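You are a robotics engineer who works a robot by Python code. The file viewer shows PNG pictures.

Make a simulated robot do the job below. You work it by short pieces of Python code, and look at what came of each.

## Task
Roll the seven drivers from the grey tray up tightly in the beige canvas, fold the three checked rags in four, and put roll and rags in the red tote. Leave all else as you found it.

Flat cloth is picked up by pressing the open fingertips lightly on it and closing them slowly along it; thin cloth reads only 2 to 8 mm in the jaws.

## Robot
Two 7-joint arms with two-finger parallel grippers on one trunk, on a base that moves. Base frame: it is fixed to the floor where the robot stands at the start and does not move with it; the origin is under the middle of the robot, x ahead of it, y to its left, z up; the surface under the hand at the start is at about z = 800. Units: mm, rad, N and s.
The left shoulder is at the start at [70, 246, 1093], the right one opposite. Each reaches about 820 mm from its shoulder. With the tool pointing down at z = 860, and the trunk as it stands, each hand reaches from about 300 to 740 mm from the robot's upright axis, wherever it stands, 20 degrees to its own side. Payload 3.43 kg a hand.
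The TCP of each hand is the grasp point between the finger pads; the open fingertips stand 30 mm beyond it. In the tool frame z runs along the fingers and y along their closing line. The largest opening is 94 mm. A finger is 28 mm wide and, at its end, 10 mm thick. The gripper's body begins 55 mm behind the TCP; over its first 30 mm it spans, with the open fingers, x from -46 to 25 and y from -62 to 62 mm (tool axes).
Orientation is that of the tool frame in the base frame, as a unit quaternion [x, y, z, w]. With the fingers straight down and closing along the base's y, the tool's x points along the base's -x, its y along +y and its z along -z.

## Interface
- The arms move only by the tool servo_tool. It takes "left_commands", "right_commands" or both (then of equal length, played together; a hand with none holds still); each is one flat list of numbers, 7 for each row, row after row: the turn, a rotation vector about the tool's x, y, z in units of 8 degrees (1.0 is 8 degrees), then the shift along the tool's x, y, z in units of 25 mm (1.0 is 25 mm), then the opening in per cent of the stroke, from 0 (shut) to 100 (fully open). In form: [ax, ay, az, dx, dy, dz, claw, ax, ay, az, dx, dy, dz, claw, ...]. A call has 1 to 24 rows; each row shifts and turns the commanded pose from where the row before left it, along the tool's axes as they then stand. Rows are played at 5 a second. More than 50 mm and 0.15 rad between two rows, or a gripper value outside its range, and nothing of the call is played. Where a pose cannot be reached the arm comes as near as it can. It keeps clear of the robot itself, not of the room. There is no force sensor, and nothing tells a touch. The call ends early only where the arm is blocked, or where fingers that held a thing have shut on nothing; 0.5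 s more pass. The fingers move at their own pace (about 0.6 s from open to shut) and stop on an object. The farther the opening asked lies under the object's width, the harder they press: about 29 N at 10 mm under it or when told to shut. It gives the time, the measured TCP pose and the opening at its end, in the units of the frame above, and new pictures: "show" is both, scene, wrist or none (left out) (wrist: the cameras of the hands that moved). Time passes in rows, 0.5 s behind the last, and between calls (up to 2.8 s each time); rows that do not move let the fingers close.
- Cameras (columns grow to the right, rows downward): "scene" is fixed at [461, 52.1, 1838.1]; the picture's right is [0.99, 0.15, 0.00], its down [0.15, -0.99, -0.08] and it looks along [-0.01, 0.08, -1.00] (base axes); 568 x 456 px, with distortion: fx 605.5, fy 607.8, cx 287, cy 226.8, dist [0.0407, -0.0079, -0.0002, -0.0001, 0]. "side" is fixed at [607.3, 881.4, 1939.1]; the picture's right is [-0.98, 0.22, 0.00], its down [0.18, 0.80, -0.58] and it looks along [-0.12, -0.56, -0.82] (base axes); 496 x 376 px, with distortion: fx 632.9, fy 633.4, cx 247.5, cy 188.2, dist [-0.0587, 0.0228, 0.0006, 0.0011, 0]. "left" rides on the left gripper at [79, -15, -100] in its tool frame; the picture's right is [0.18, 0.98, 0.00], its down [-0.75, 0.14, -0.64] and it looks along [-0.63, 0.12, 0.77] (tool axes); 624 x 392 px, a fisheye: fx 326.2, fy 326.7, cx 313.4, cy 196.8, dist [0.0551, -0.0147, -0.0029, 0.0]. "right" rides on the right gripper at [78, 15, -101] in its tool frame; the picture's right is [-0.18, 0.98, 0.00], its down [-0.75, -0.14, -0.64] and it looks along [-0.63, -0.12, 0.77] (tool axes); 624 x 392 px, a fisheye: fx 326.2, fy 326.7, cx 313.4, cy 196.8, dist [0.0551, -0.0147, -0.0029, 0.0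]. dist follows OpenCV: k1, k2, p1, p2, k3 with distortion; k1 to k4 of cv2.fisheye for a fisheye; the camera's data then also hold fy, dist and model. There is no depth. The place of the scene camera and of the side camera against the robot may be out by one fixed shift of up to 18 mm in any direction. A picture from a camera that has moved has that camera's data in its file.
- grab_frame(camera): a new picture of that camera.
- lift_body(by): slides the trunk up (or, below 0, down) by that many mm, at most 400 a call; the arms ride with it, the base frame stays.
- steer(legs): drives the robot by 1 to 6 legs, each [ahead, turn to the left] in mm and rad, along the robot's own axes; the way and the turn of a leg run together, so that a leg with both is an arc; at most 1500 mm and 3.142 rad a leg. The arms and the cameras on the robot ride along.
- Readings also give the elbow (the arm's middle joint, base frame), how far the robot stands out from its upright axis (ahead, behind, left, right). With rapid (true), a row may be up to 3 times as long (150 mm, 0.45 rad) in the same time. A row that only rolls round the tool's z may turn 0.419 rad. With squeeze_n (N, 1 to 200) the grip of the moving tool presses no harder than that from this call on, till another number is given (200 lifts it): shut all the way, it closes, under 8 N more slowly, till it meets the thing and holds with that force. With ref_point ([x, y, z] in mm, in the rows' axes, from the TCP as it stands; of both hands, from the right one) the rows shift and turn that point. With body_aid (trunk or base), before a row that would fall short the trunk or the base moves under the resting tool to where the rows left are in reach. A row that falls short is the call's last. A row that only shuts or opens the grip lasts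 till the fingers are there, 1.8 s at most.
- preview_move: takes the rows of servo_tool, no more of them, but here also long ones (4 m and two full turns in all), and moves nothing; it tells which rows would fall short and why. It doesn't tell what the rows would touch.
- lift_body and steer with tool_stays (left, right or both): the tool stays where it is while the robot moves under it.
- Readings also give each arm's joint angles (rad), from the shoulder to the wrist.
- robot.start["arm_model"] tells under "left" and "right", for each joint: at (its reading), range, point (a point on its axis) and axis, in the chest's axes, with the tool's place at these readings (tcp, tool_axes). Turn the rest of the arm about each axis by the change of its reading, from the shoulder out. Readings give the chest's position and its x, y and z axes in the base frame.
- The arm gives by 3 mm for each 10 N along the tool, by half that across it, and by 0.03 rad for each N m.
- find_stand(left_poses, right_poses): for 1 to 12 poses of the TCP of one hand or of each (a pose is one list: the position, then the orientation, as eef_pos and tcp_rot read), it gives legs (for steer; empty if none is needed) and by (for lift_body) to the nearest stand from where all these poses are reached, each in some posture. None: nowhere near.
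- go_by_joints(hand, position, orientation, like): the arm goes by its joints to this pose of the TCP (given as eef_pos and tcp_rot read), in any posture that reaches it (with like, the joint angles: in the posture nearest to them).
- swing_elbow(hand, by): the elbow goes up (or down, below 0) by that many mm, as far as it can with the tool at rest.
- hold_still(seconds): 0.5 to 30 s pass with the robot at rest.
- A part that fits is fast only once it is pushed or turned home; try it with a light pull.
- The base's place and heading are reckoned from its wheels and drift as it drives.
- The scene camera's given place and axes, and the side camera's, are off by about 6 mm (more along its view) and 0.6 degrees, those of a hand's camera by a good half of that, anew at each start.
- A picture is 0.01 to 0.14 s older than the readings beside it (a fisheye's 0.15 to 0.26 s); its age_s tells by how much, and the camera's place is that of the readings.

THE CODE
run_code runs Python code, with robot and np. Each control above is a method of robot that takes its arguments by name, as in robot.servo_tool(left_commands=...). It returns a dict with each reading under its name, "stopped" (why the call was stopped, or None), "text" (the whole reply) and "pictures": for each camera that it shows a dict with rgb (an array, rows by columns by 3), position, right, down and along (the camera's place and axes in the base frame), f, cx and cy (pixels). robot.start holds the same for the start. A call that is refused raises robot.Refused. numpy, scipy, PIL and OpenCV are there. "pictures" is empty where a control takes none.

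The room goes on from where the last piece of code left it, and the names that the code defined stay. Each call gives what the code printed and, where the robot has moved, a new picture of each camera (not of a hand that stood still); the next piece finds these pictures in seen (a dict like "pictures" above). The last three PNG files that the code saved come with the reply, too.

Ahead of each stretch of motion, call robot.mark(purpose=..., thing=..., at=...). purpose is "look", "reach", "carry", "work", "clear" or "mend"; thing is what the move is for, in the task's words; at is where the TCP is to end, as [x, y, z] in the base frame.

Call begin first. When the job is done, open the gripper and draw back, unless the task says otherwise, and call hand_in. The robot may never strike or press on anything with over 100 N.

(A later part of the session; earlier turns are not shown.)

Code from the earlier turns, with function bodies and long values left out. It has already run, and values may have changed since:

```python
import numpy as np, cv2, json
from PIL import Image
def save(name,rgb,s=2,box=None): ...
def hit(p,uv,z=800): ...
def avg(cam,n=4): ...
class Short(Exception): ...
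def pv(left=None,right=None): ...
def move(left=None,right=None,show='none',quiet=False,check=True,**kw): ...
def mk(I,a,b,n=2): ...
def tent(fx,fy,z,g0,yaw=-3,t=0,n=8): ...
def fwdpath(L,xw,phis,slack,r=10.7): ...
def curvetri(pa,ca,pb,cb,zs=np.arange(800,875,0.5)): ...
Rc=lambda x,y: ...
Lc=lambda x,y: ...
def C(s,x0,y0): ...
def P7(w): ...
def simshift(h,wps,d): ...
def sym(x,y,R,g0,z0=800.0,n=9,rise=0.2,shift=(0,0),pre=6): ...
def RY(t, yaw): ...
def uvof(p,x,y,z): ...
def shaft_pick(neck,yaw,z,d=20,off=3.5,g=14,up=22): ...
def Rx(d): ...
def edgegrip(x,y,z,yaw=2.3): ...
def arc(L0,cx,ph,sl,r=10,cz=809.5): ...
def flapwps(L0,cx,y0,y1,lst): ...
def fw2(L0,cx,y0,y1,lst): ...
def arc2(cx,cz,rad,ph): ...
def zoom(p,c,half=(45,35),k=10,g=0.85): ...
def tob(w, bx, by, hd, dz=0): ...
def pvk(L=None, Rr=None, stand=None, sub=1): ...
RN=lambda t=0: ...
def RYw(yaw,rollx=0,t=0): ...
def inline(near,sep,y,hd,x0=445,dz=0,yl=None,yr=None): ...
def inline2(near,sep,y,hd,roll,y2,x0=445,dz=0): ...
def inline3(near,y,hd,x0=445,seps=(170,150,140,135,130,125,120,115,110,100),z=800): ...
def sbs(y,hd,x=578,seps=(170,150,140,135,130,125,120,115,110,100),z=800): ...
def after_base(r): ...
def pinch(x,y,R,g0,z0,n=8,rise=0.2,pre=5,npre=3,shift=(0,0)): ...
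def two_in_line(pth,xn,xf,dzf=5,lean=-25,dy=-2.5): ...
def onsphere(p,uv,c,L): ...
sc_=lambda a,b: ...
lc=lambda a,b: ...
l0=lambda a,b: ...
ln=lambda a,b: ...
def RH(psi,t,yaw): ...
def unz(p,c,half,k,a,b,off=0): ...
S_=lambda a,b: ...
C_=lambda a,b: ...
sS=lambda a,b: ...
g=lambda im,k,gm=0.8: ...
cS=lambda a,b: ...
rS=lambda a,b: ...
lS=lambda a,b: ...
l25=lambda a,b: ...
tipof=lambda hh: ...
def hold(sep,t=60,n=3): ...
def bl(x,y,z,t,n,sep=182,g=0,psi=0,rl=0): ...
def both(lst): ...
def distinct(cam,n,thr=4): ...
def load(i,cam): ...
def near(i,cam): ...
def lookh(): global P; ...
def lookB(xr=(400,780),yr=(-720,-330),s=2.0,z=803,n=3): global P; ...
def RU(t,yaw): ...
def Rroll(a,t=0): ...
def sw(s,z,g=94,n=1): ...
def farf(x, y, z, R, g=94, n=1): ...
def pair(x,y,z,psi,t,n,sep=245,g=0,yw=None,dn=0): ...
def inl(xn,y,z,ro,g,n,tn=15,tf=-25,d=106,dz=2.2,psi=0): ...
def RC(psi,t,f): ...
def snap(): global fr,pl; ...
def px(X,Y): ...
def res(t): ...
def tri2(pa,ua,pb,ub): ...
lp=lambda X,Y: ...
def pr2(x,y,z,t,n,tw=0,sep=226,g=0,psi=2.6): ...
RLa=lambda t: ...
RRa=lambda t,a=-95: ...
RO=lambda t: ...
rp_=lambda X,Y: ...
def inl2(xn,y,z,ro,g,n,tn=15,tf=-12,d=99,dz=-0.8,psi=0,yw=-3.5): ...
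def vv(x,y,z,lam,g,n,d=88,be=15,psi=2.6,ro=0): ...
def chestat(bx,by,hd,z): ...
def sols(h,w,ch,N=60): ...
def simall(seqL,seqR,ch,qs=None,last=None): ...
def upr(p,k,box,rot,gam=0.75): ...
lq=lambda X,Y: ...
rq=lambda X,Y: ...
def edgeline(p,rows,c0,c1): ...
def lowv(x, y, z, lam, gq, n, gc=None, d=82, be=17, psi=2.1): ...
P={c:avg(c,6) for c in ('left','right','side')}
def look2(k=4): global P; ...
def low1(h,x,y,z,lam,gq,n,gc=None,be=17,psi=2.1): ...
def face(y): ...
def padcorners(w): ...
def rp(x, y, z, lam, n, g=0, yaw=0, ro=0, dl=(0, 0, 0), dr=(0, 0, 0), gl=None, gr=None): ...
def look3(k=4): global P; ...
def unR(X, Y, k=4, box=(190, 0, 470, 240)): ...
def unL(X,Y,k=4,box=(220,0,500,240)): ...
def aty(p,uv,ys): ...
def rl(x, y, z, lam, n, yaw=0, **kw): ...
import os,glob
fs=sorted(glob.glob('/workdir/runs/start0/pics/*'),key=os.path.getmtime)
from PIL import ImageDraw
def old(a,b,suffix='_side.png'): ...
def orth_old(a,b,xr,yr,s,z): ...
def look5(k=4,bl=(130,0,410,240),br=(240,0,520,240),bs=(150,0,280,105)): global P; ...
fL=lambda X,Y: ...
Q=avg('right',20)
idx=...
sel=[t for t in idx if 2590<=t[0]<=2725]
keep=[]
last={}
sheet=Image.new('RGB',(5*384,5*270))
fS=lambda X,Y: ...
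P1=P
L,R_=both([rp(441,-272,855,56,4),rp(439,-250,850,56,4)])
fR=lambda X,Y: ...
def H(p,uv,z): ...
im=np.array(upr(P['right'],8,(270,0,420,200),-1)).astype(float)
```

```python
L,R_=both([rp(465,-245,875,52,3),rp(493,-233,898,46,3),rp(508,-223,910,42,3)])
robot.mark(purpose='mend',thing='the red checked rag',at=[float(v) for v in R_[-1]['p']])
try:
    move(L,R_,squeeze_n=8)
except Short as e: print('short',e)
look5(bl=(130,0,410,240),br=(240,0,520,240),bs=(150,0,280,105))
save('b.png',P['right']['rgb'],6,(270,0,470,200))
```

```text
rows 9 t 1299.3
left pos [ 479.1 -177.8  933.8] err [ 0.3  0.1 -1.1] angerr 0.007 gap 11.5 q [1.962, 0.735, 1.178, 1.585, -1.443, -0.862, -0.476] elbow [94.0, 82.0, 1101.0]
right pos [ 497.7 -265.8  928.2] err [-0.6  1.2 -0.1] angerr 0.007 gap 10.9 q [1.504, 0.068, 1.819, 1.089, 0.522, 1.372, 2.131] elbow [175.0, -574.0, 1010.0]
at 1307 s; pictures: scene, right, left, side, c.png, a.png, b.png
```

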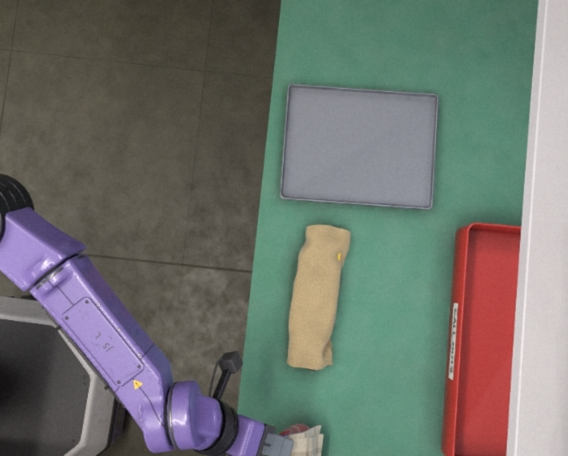

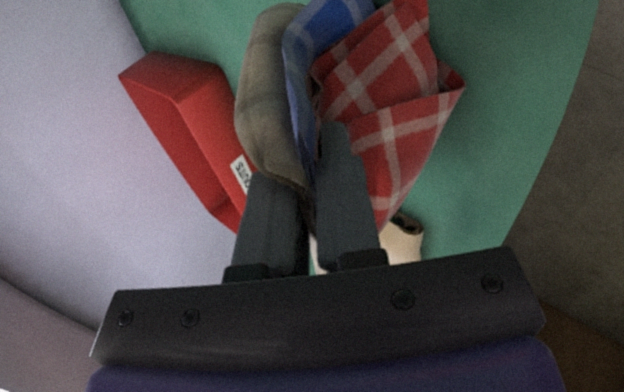

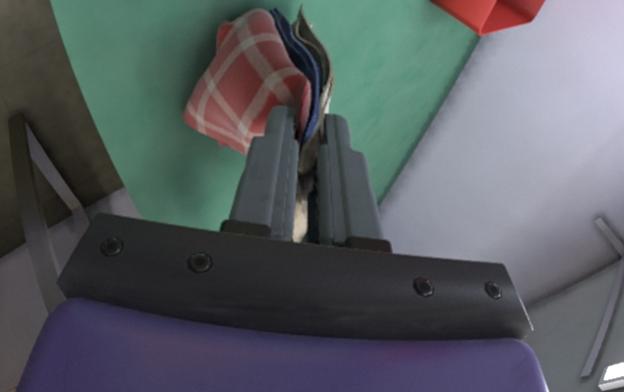

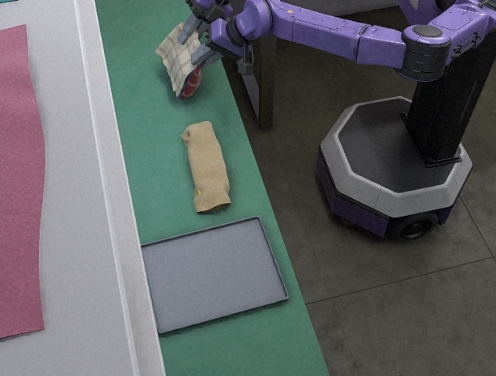

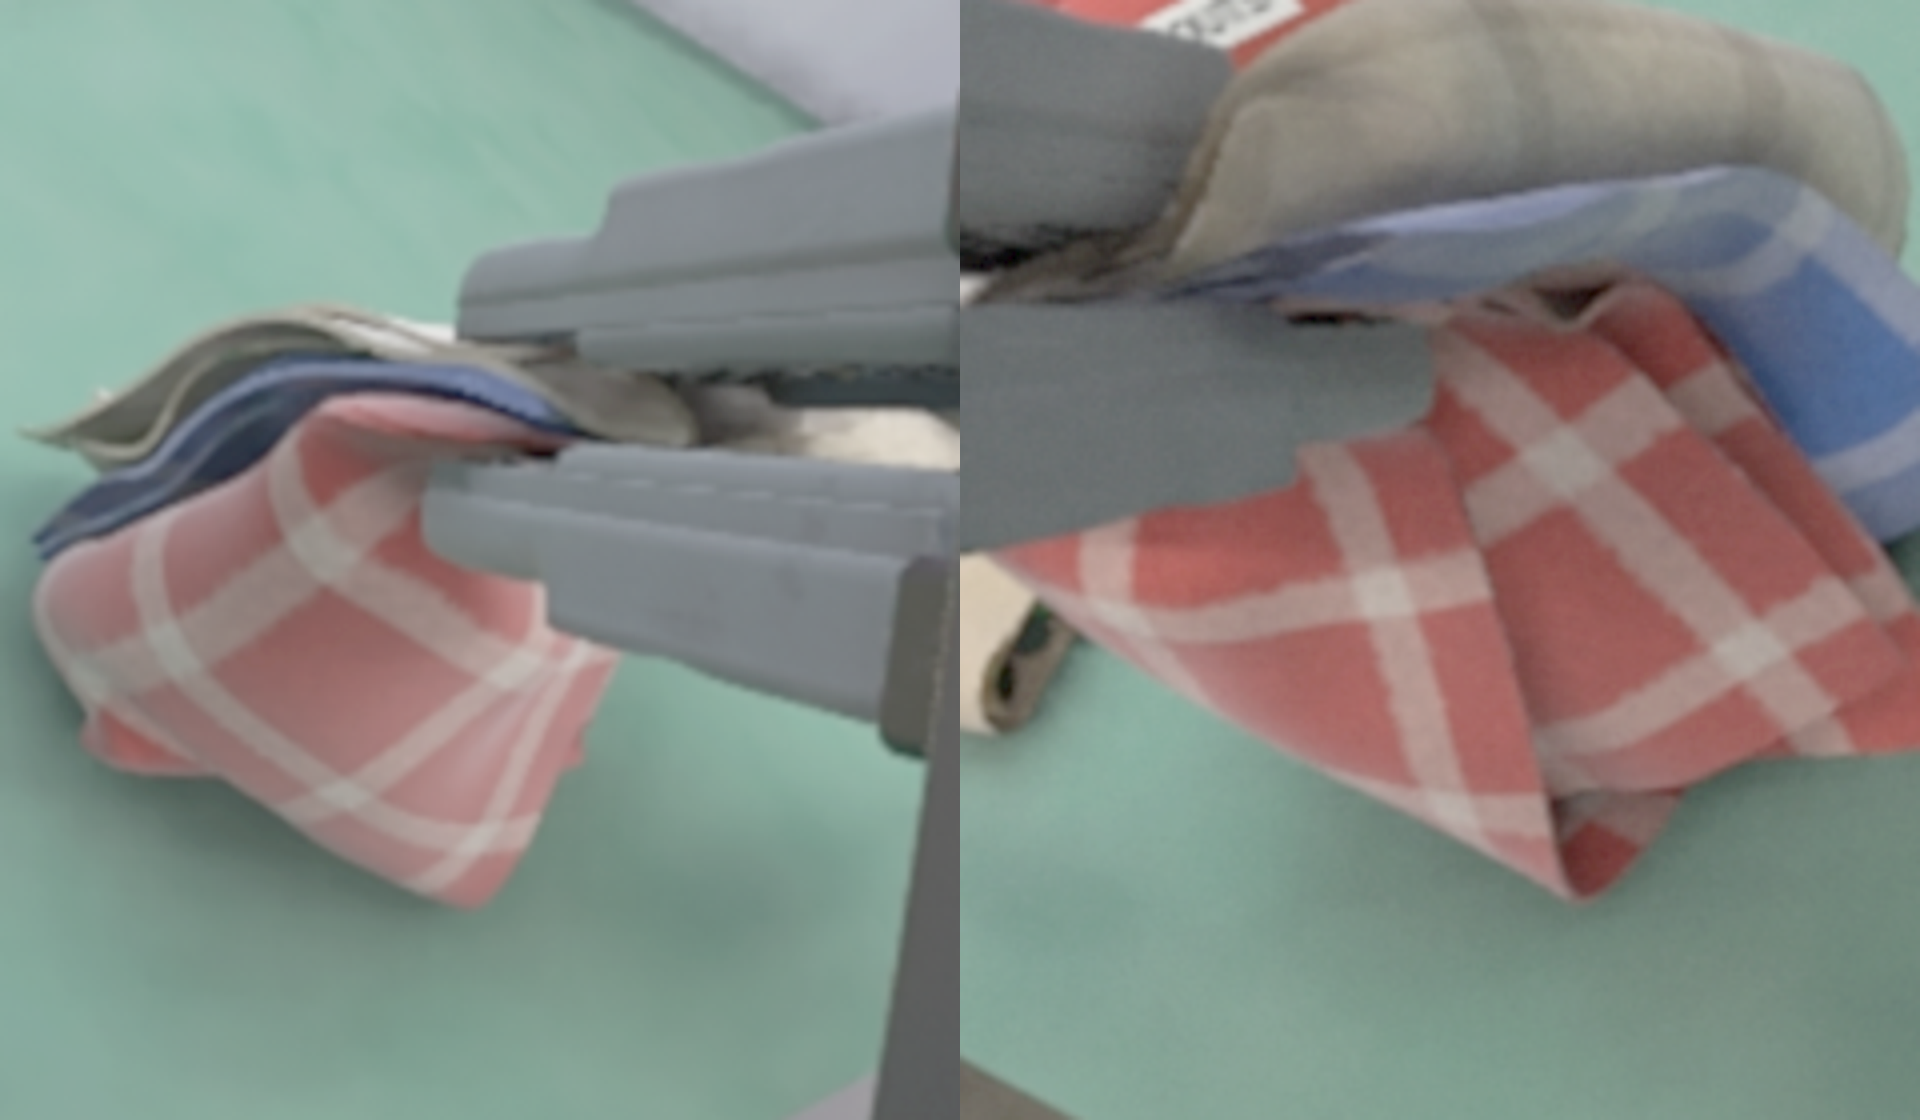

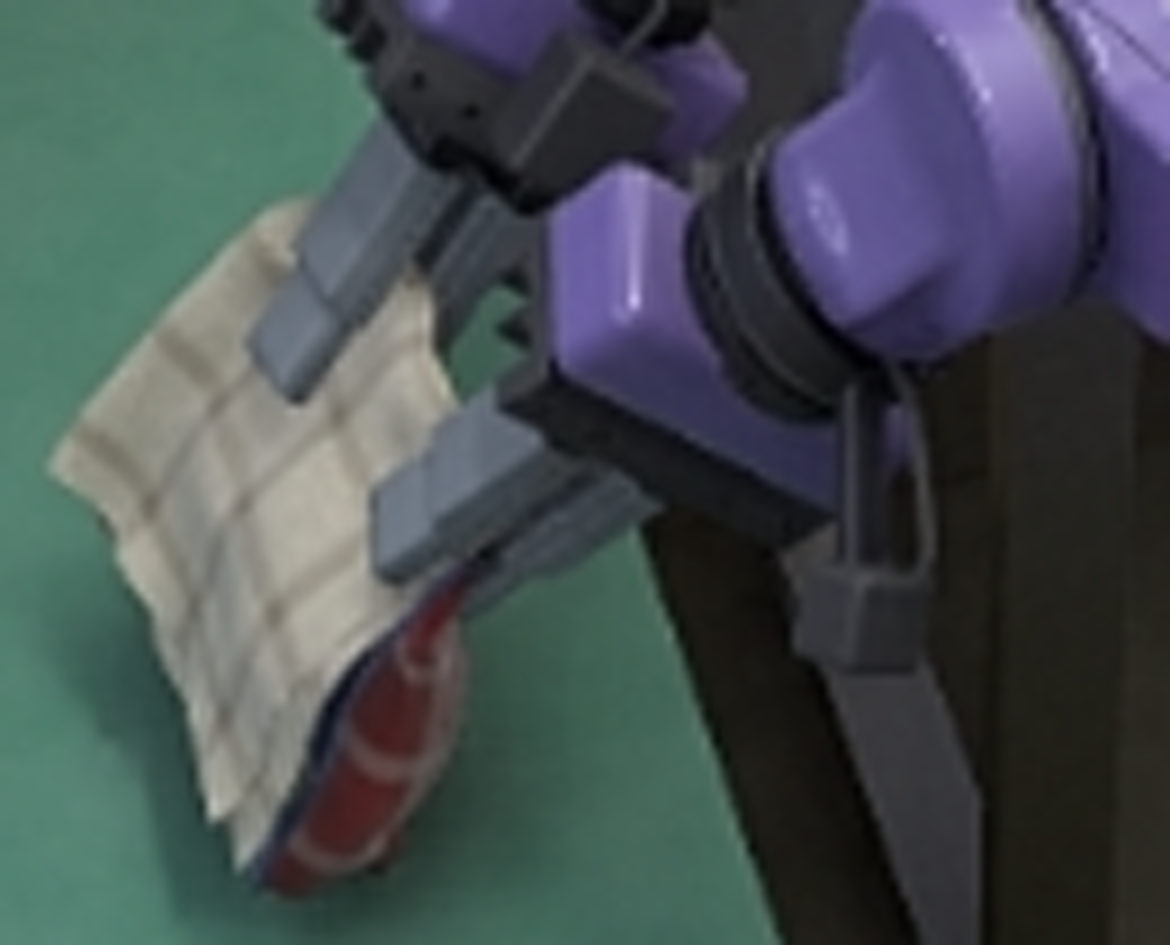

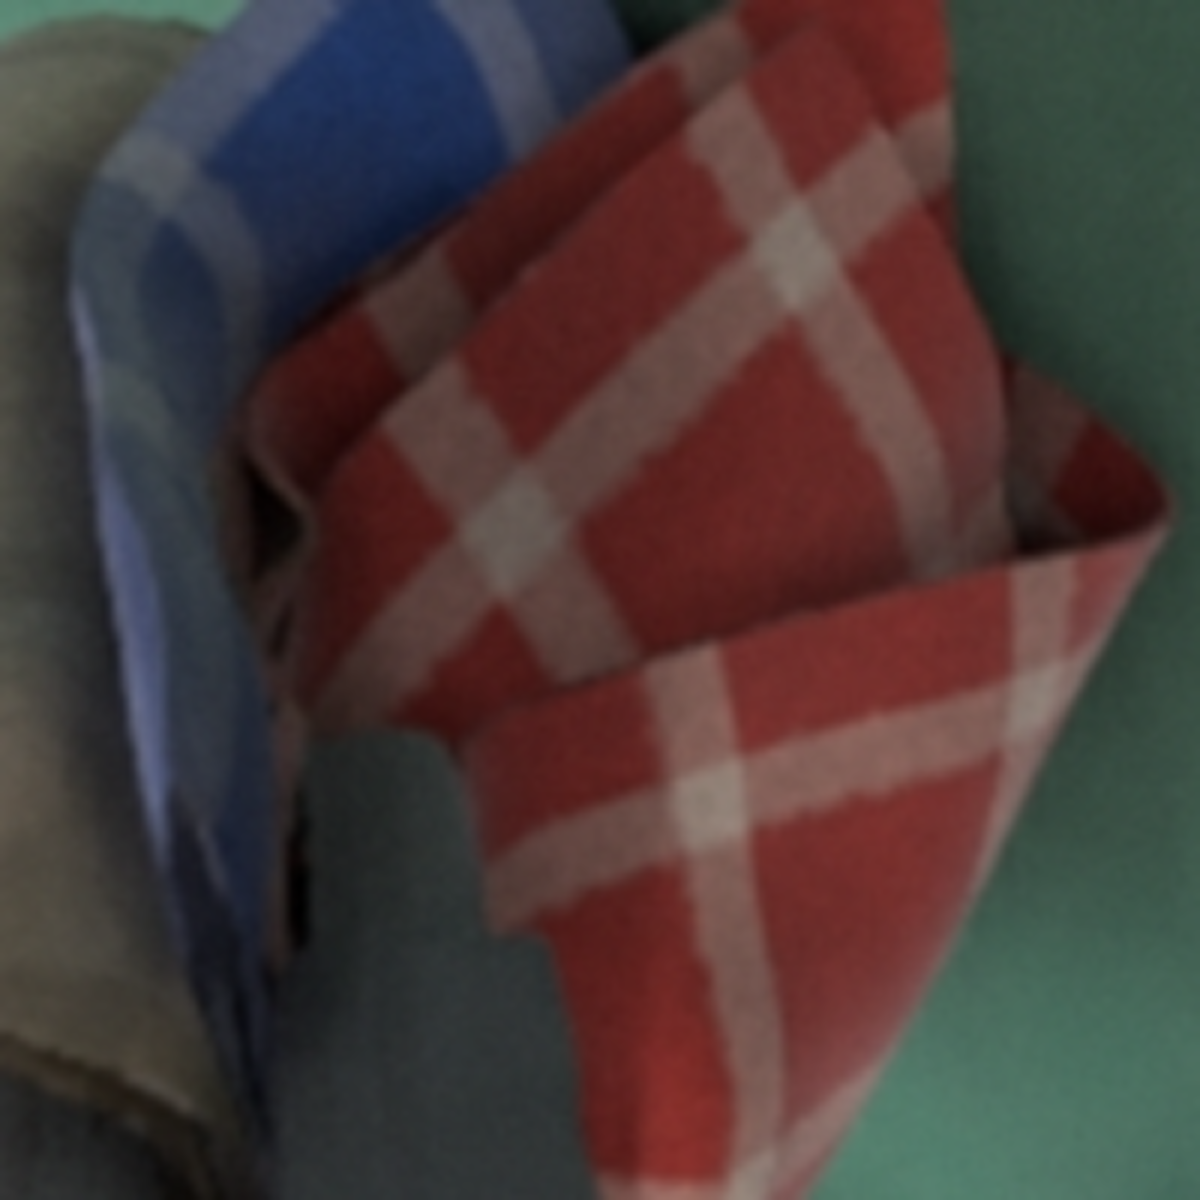

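```python
fR=lambda X,Y:(240+Y/4,240-(X-960)/4)
fL=lambda X,Y:(410-Y/4,X/4)
print(tipof('left'),tipof('right'))
print('a bend',tri2(P['right'],fR(1580,898),P['left'],fL(475,905)))
print('a x2 s7',tri2(P['right'],fR(1455,808),P['left'],fL(470,842)))
print('a x1 s7',tri2(P['right'],fR(1385,595),P['left'],fL(555,670)))
print('a edge on bench',H(P['right'],fR(1680,795),802),H(P['right'],fR(1640,860),802))
for nm,XY in (('b corner',(1905,665)),('b last s1',(1745,652)),('b mid s1',(1570,465)),('c far edge',(1915,750)),('c s1 end',(1830,755))):
    print(nm,[H(P['right'],fR(*XY),z) for z in (803,815,830,845,860,875)])
for nm,XY in (('piece L',(85,742)),('piece L2',(200,775)),('piece R',(582,760))):
    print(nm,[H(P['left'],fL(*XY),z) for z in (803,815,830)])
```

```text
[ 498.62527676 -185.84484985  912.49169274] [ 517.13728755 -258.87249079  906.42383255]
a bend (array([ 479.8, -250.5,  809. ]), np.float64(2.1))
a x2 s7 (array([ 484.7, -236.7,  827.6]), np.float64(2.1))
a x1 s7 (array([ 501.9, -238.7,  859.1]), np.float64(4.2))
a edge on bench [502.0, -257.0, 802.0] [490.0, -254.0, 802.0]
b corner [[524.0, -289.0, 803.0], [518.0, -294.0, 815.0], [511.0, -301.0, 830.0], [503.0, -307.0, 845.0], [496.0, -314.0, 860.0], [488.0, -320.0, 875.0]]
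b last s1 [[526.0, -262.0, 803.0], [520.0, -269.0, 815.0], [512.0, -277.0, 830.0], [505.0, -286.0, 845.0], [497.0, -295.0, 860.0], [489.0, -304.0, 875.0]]
b mid s1 [[567.0, -212.0, 803.0], [558.0, -223.0, 815.0], [547.0, -236.0, 830.0], [535.0, -249.0, 845.0], [524.0, -262.0, 860.0], [513.0, -275.0, 875.0]]
c far edge [[511.0, -294.0, 803.0], [506.0, -299.0, 815.0], [499.0, -305.0, 830.0], [493.0, -311.0, 845.0], [486.0, -317.0, 860.0], [480.0, -323.0, 875.0]]
c s1 end [[510.0, -281.0, 803.0], [505.0, -286.0, 815.0], [498.0, -294.0, 830.0], [492.0, -301.0, 845.0], [486.0, -308.0, 860.0], [479.0, -315.0, 875.0]]
piece L [[515.0, -183.0, 803.0], [509.0, -176.0, 815.0], [501.0, -168.0, 830.0]]
piece L2 [[510.0, -204.0, 803.0], [504.0, -196.0, 815.0], [496.0, -186.0, 830.0]]
piece R [[512.0, -304.0, 803.0], [506.0, -289.0, 815.0], [498.0, -271.0, 830.0]]
at 1307 s; pictures: none, as the robot has not moved
```

```python
seq=[rp(506,-203,899,43,3),rp(485,-203,878,48,3),rp(455,-213,852,55,3),rp(428,-224,831,60,3),rp(408,-230,817,63,3)]
L,R_=both(seq)
print(pv(L,R_))
robot.mark(purpose='mend',thing='the red checked rag',at=[float(v) for v in R_[-1]['p']])
try:
    move(L,R_,squeeze_n=8)
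except Short as e: print('short',e)
look5(bl=(190,0,470,240),br=(190,0,470,240),bs=(160,15,290,120))
```

```text
every row is in reach
rows 15 t 1312.6
left pos [ 372.1 -185.3  829.5] err [ 0.3 -0.1 -0.9] angerr 0.002 gap 11.5 q [1.623, 1.018, 1.168, 2.15, -2.749, -0.923, 0.398] elbow [49.0, 140.0, 1020.0]
right pos [ 392.  -273.4  829.3] err [-0.5  0.8 -0.7] angerr 0.007 gap 11.0 q [1.295, 0.323, 1.543, 1.74, -0.204, 1.398, 2.724] elbow [159.0, -647.0, 945.0]
at 1320 s; pictures: scene, right, left, side, c.png, a.png
```

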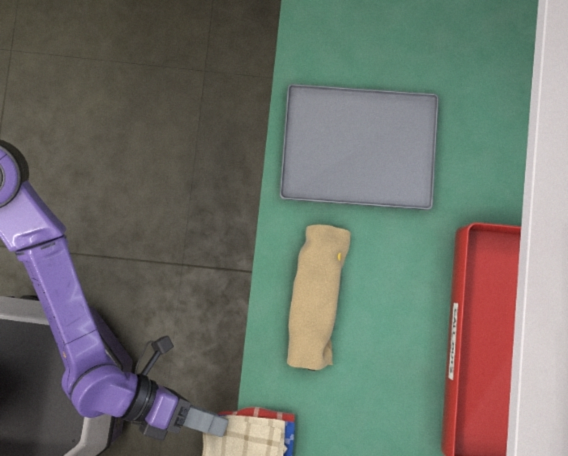

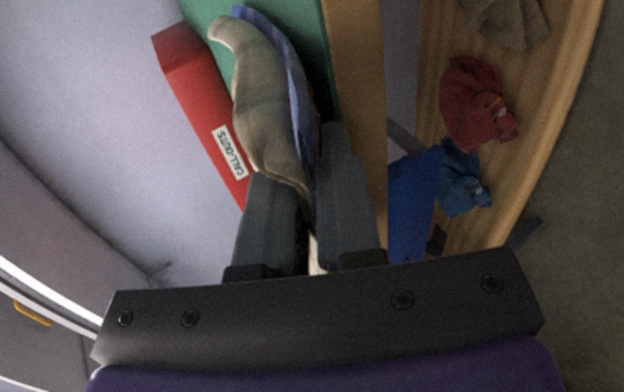

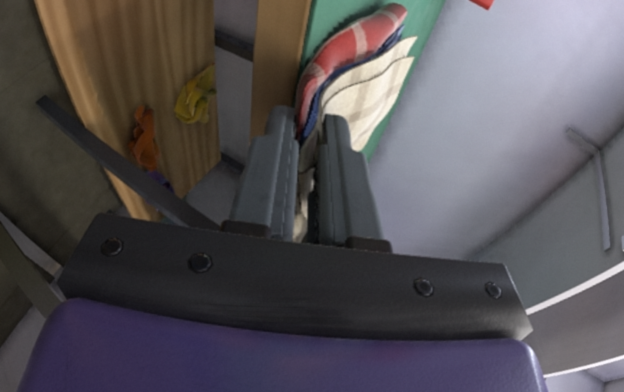

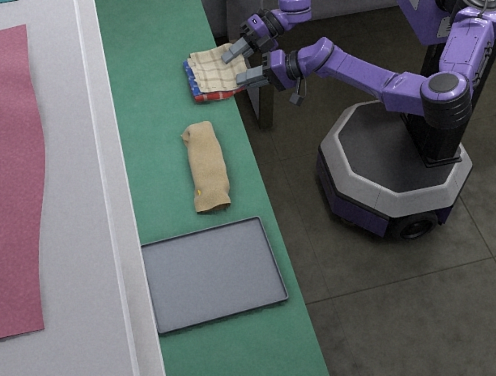

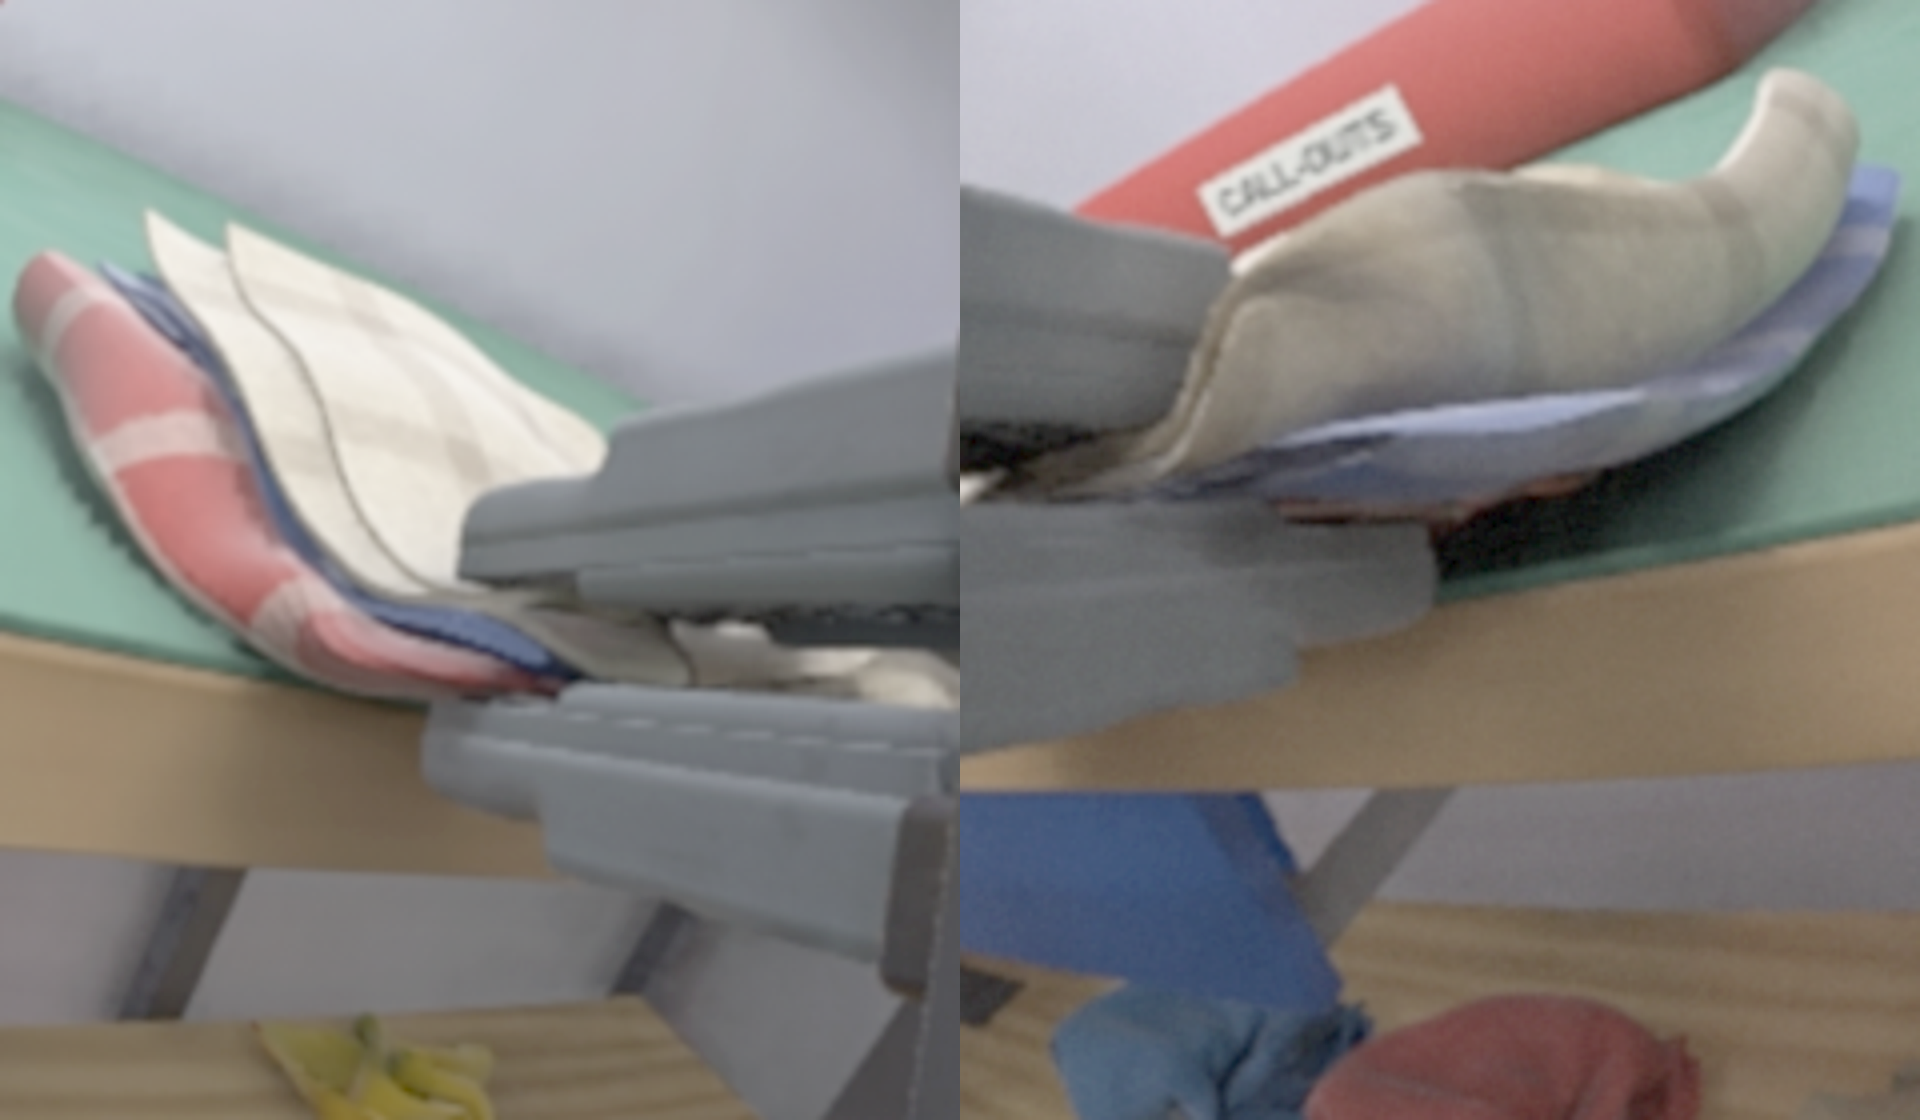

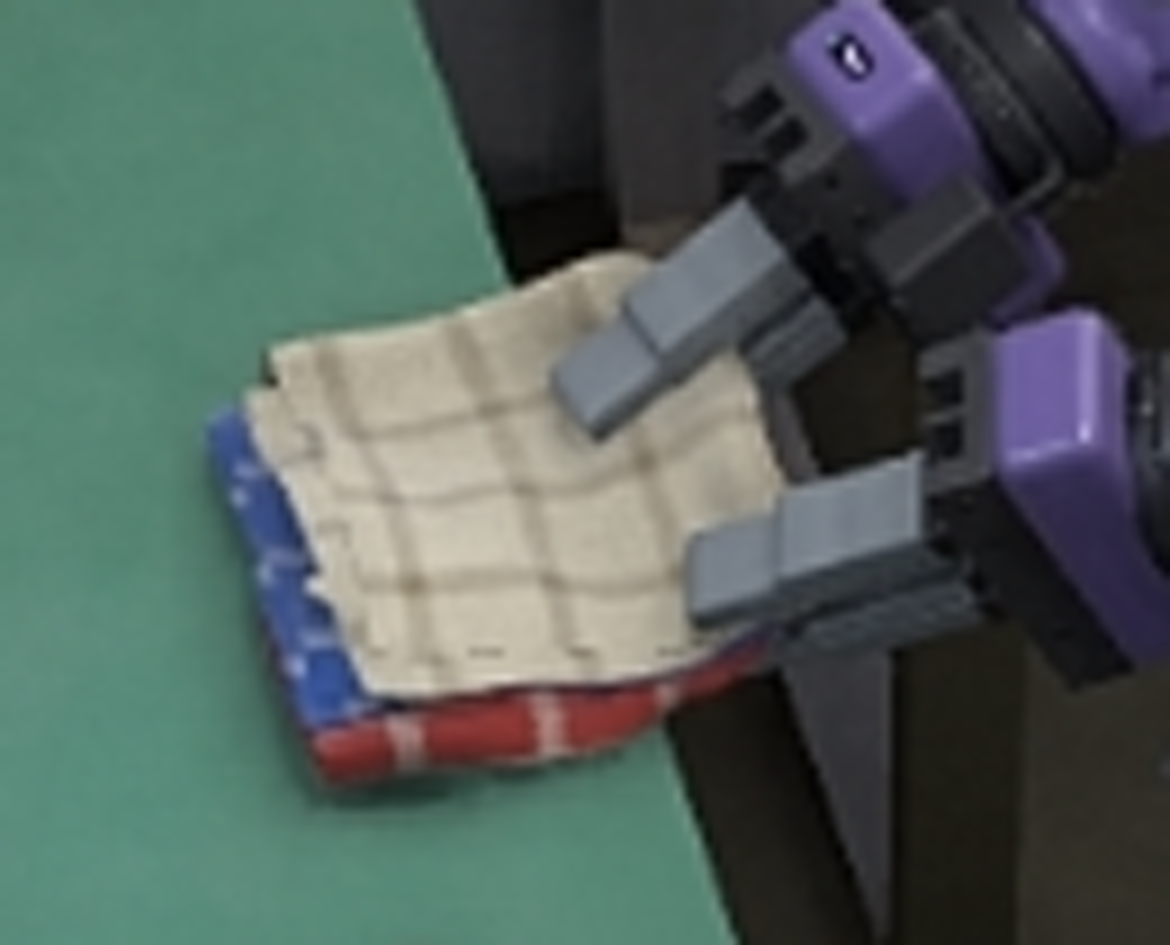

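```python
seq=[rp(428,-227,833,60,2),rp(455,-222,856,54,2),rp(485,-218,886,46,3)]
L,R_=both(seq)
robot.mark(purpose='carry',thing='the three folded rags',at=[float(v) for v in R_[-1]['p']])
try:
    move(L,R_,squeeze_n=8)
except Short as e: print('short',e)
look5(bl=(130,0,410,240),br=(240,0,520,240),bs=(150,0,280,105))
```

```text
rows 7 t 1322.7
left pos [ 453.9 -173.2  907.5] err [-0.3 -0.2 -1.4] angerr 0.005 gap 11.4 q [1.96, 0.824, 1.115, 1.759, -1.723, -0.775, -0.293] elbow [79.0, 102.0, 1094.0]
right pos [ 472.8 -260.3  902.7] err [-1.2  1.7 -0.7] angerr 0.006 gap 10.9 q [1.454, 0.138, 1.752, 1.279, 0.407, 1.344, 2.3] elbow [174.0, -594.0, 996.0]
at 1330 s; pictures: scene, right, left, side, c.png, a.png
```

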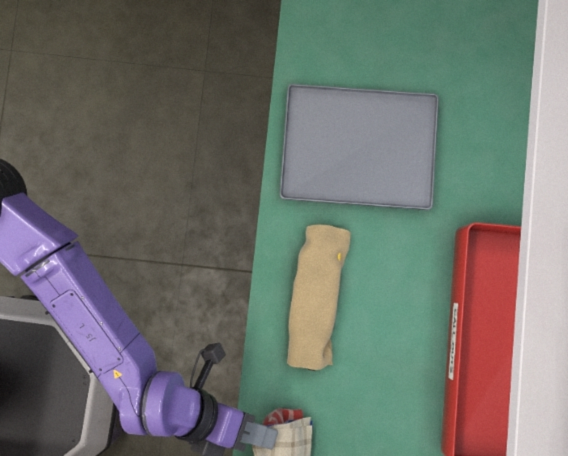

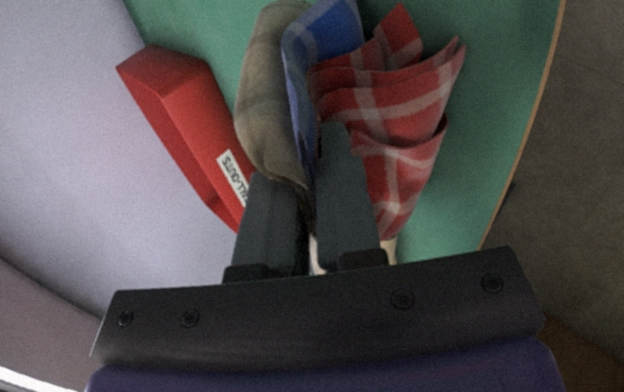

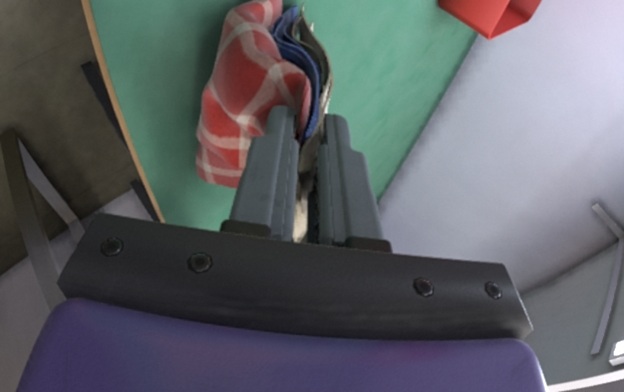

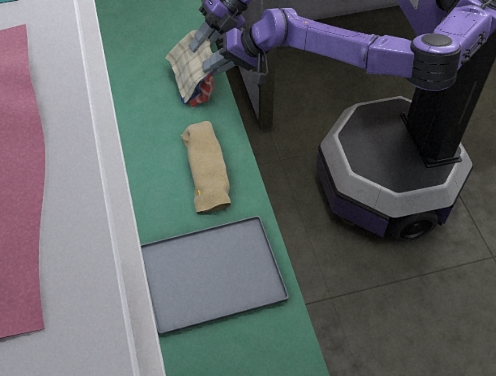

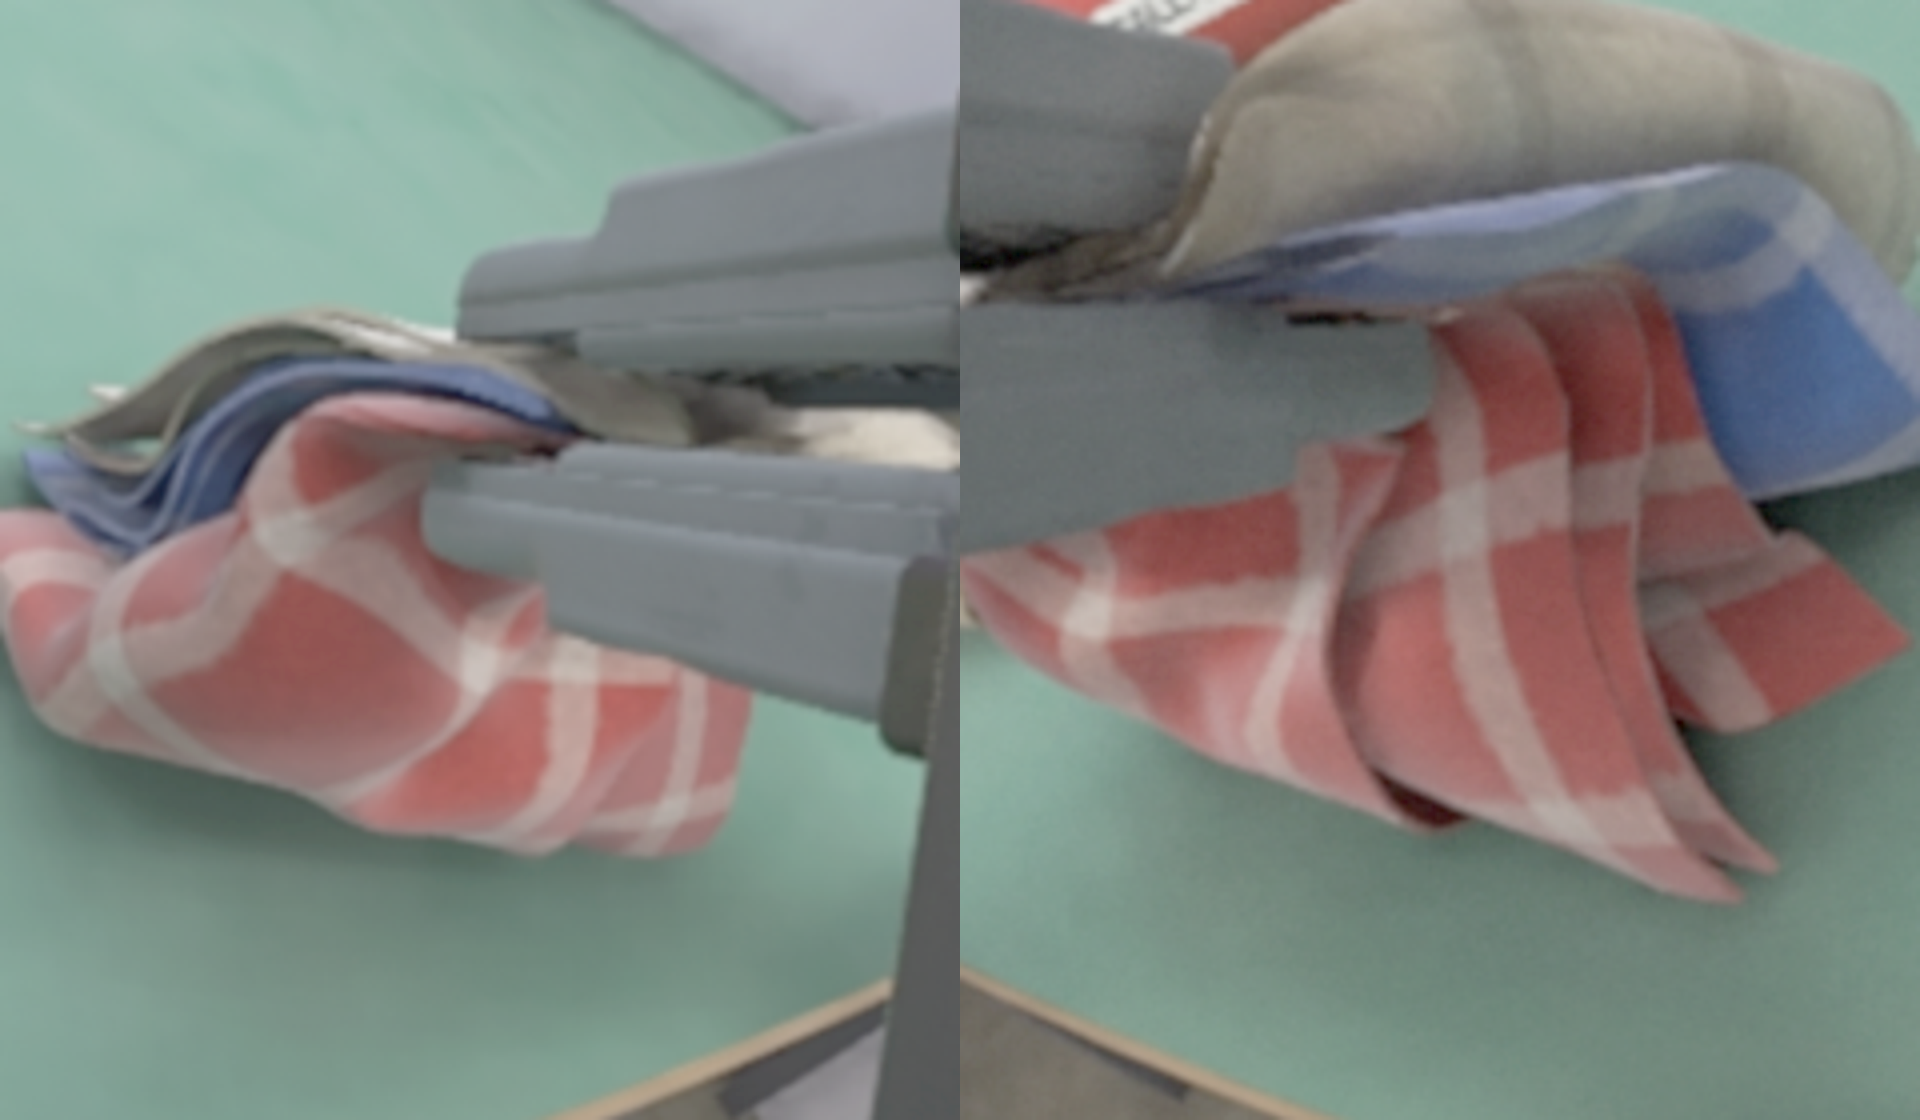

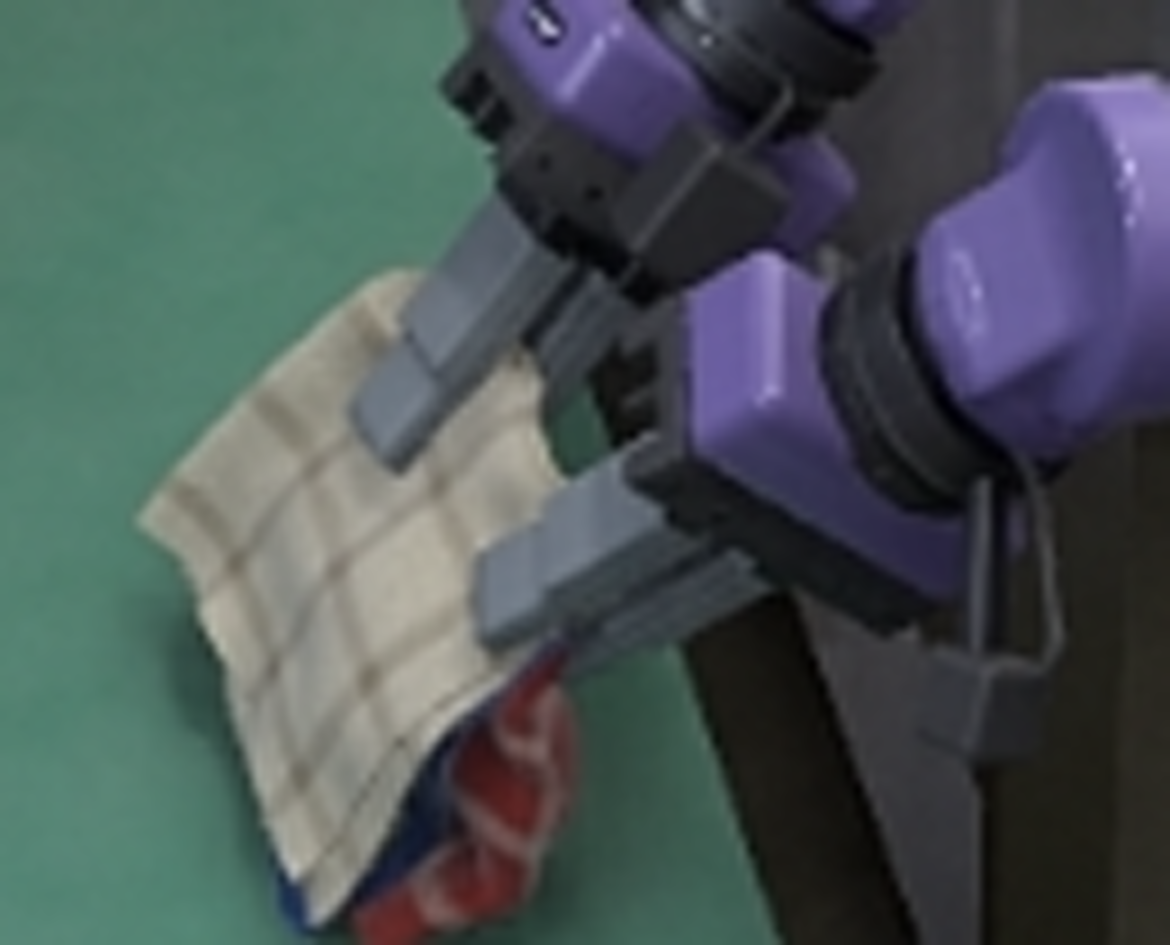

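```python
seq=[rp(486,-222,925,43,2),rp(484,-226,968,42,2)]
L,R_=both(seq)
robot.mark(purpose='mend',thing='the red checked rag',at=[float(v) for v in R_[-1]['p']])
try:
    move(L,R_,squeeze_n=8)
except Short as e: print('short',e)
look5(bl=(130,0,410,240),br=(240,0,520,240),bs=(140,0,270,105))
```

```text
rows 4 t 1332.3
left pos [ 455.  -180.7  991.4] err [ 0.2  0.2 -1.5] angerr 0.002 gap 11.4 q [2.094, 0.77, 1.19, 1.656, -1.326, -0.979, -0.442] elbow [77.0, 90.0, 1126.0]
right pos [ 473.4 -268.3  985.4] err [-0.9  1.7 -0.9] angerr 0.007 gap 10.9 q [1.616, 0.112, 1.817, 1.192, 0.569, 1.496, 2.124] elbow [175.0, -587.0, 1043.0]
at 1340 s; pictures: scene, right, left, side, c.png, a.png
```

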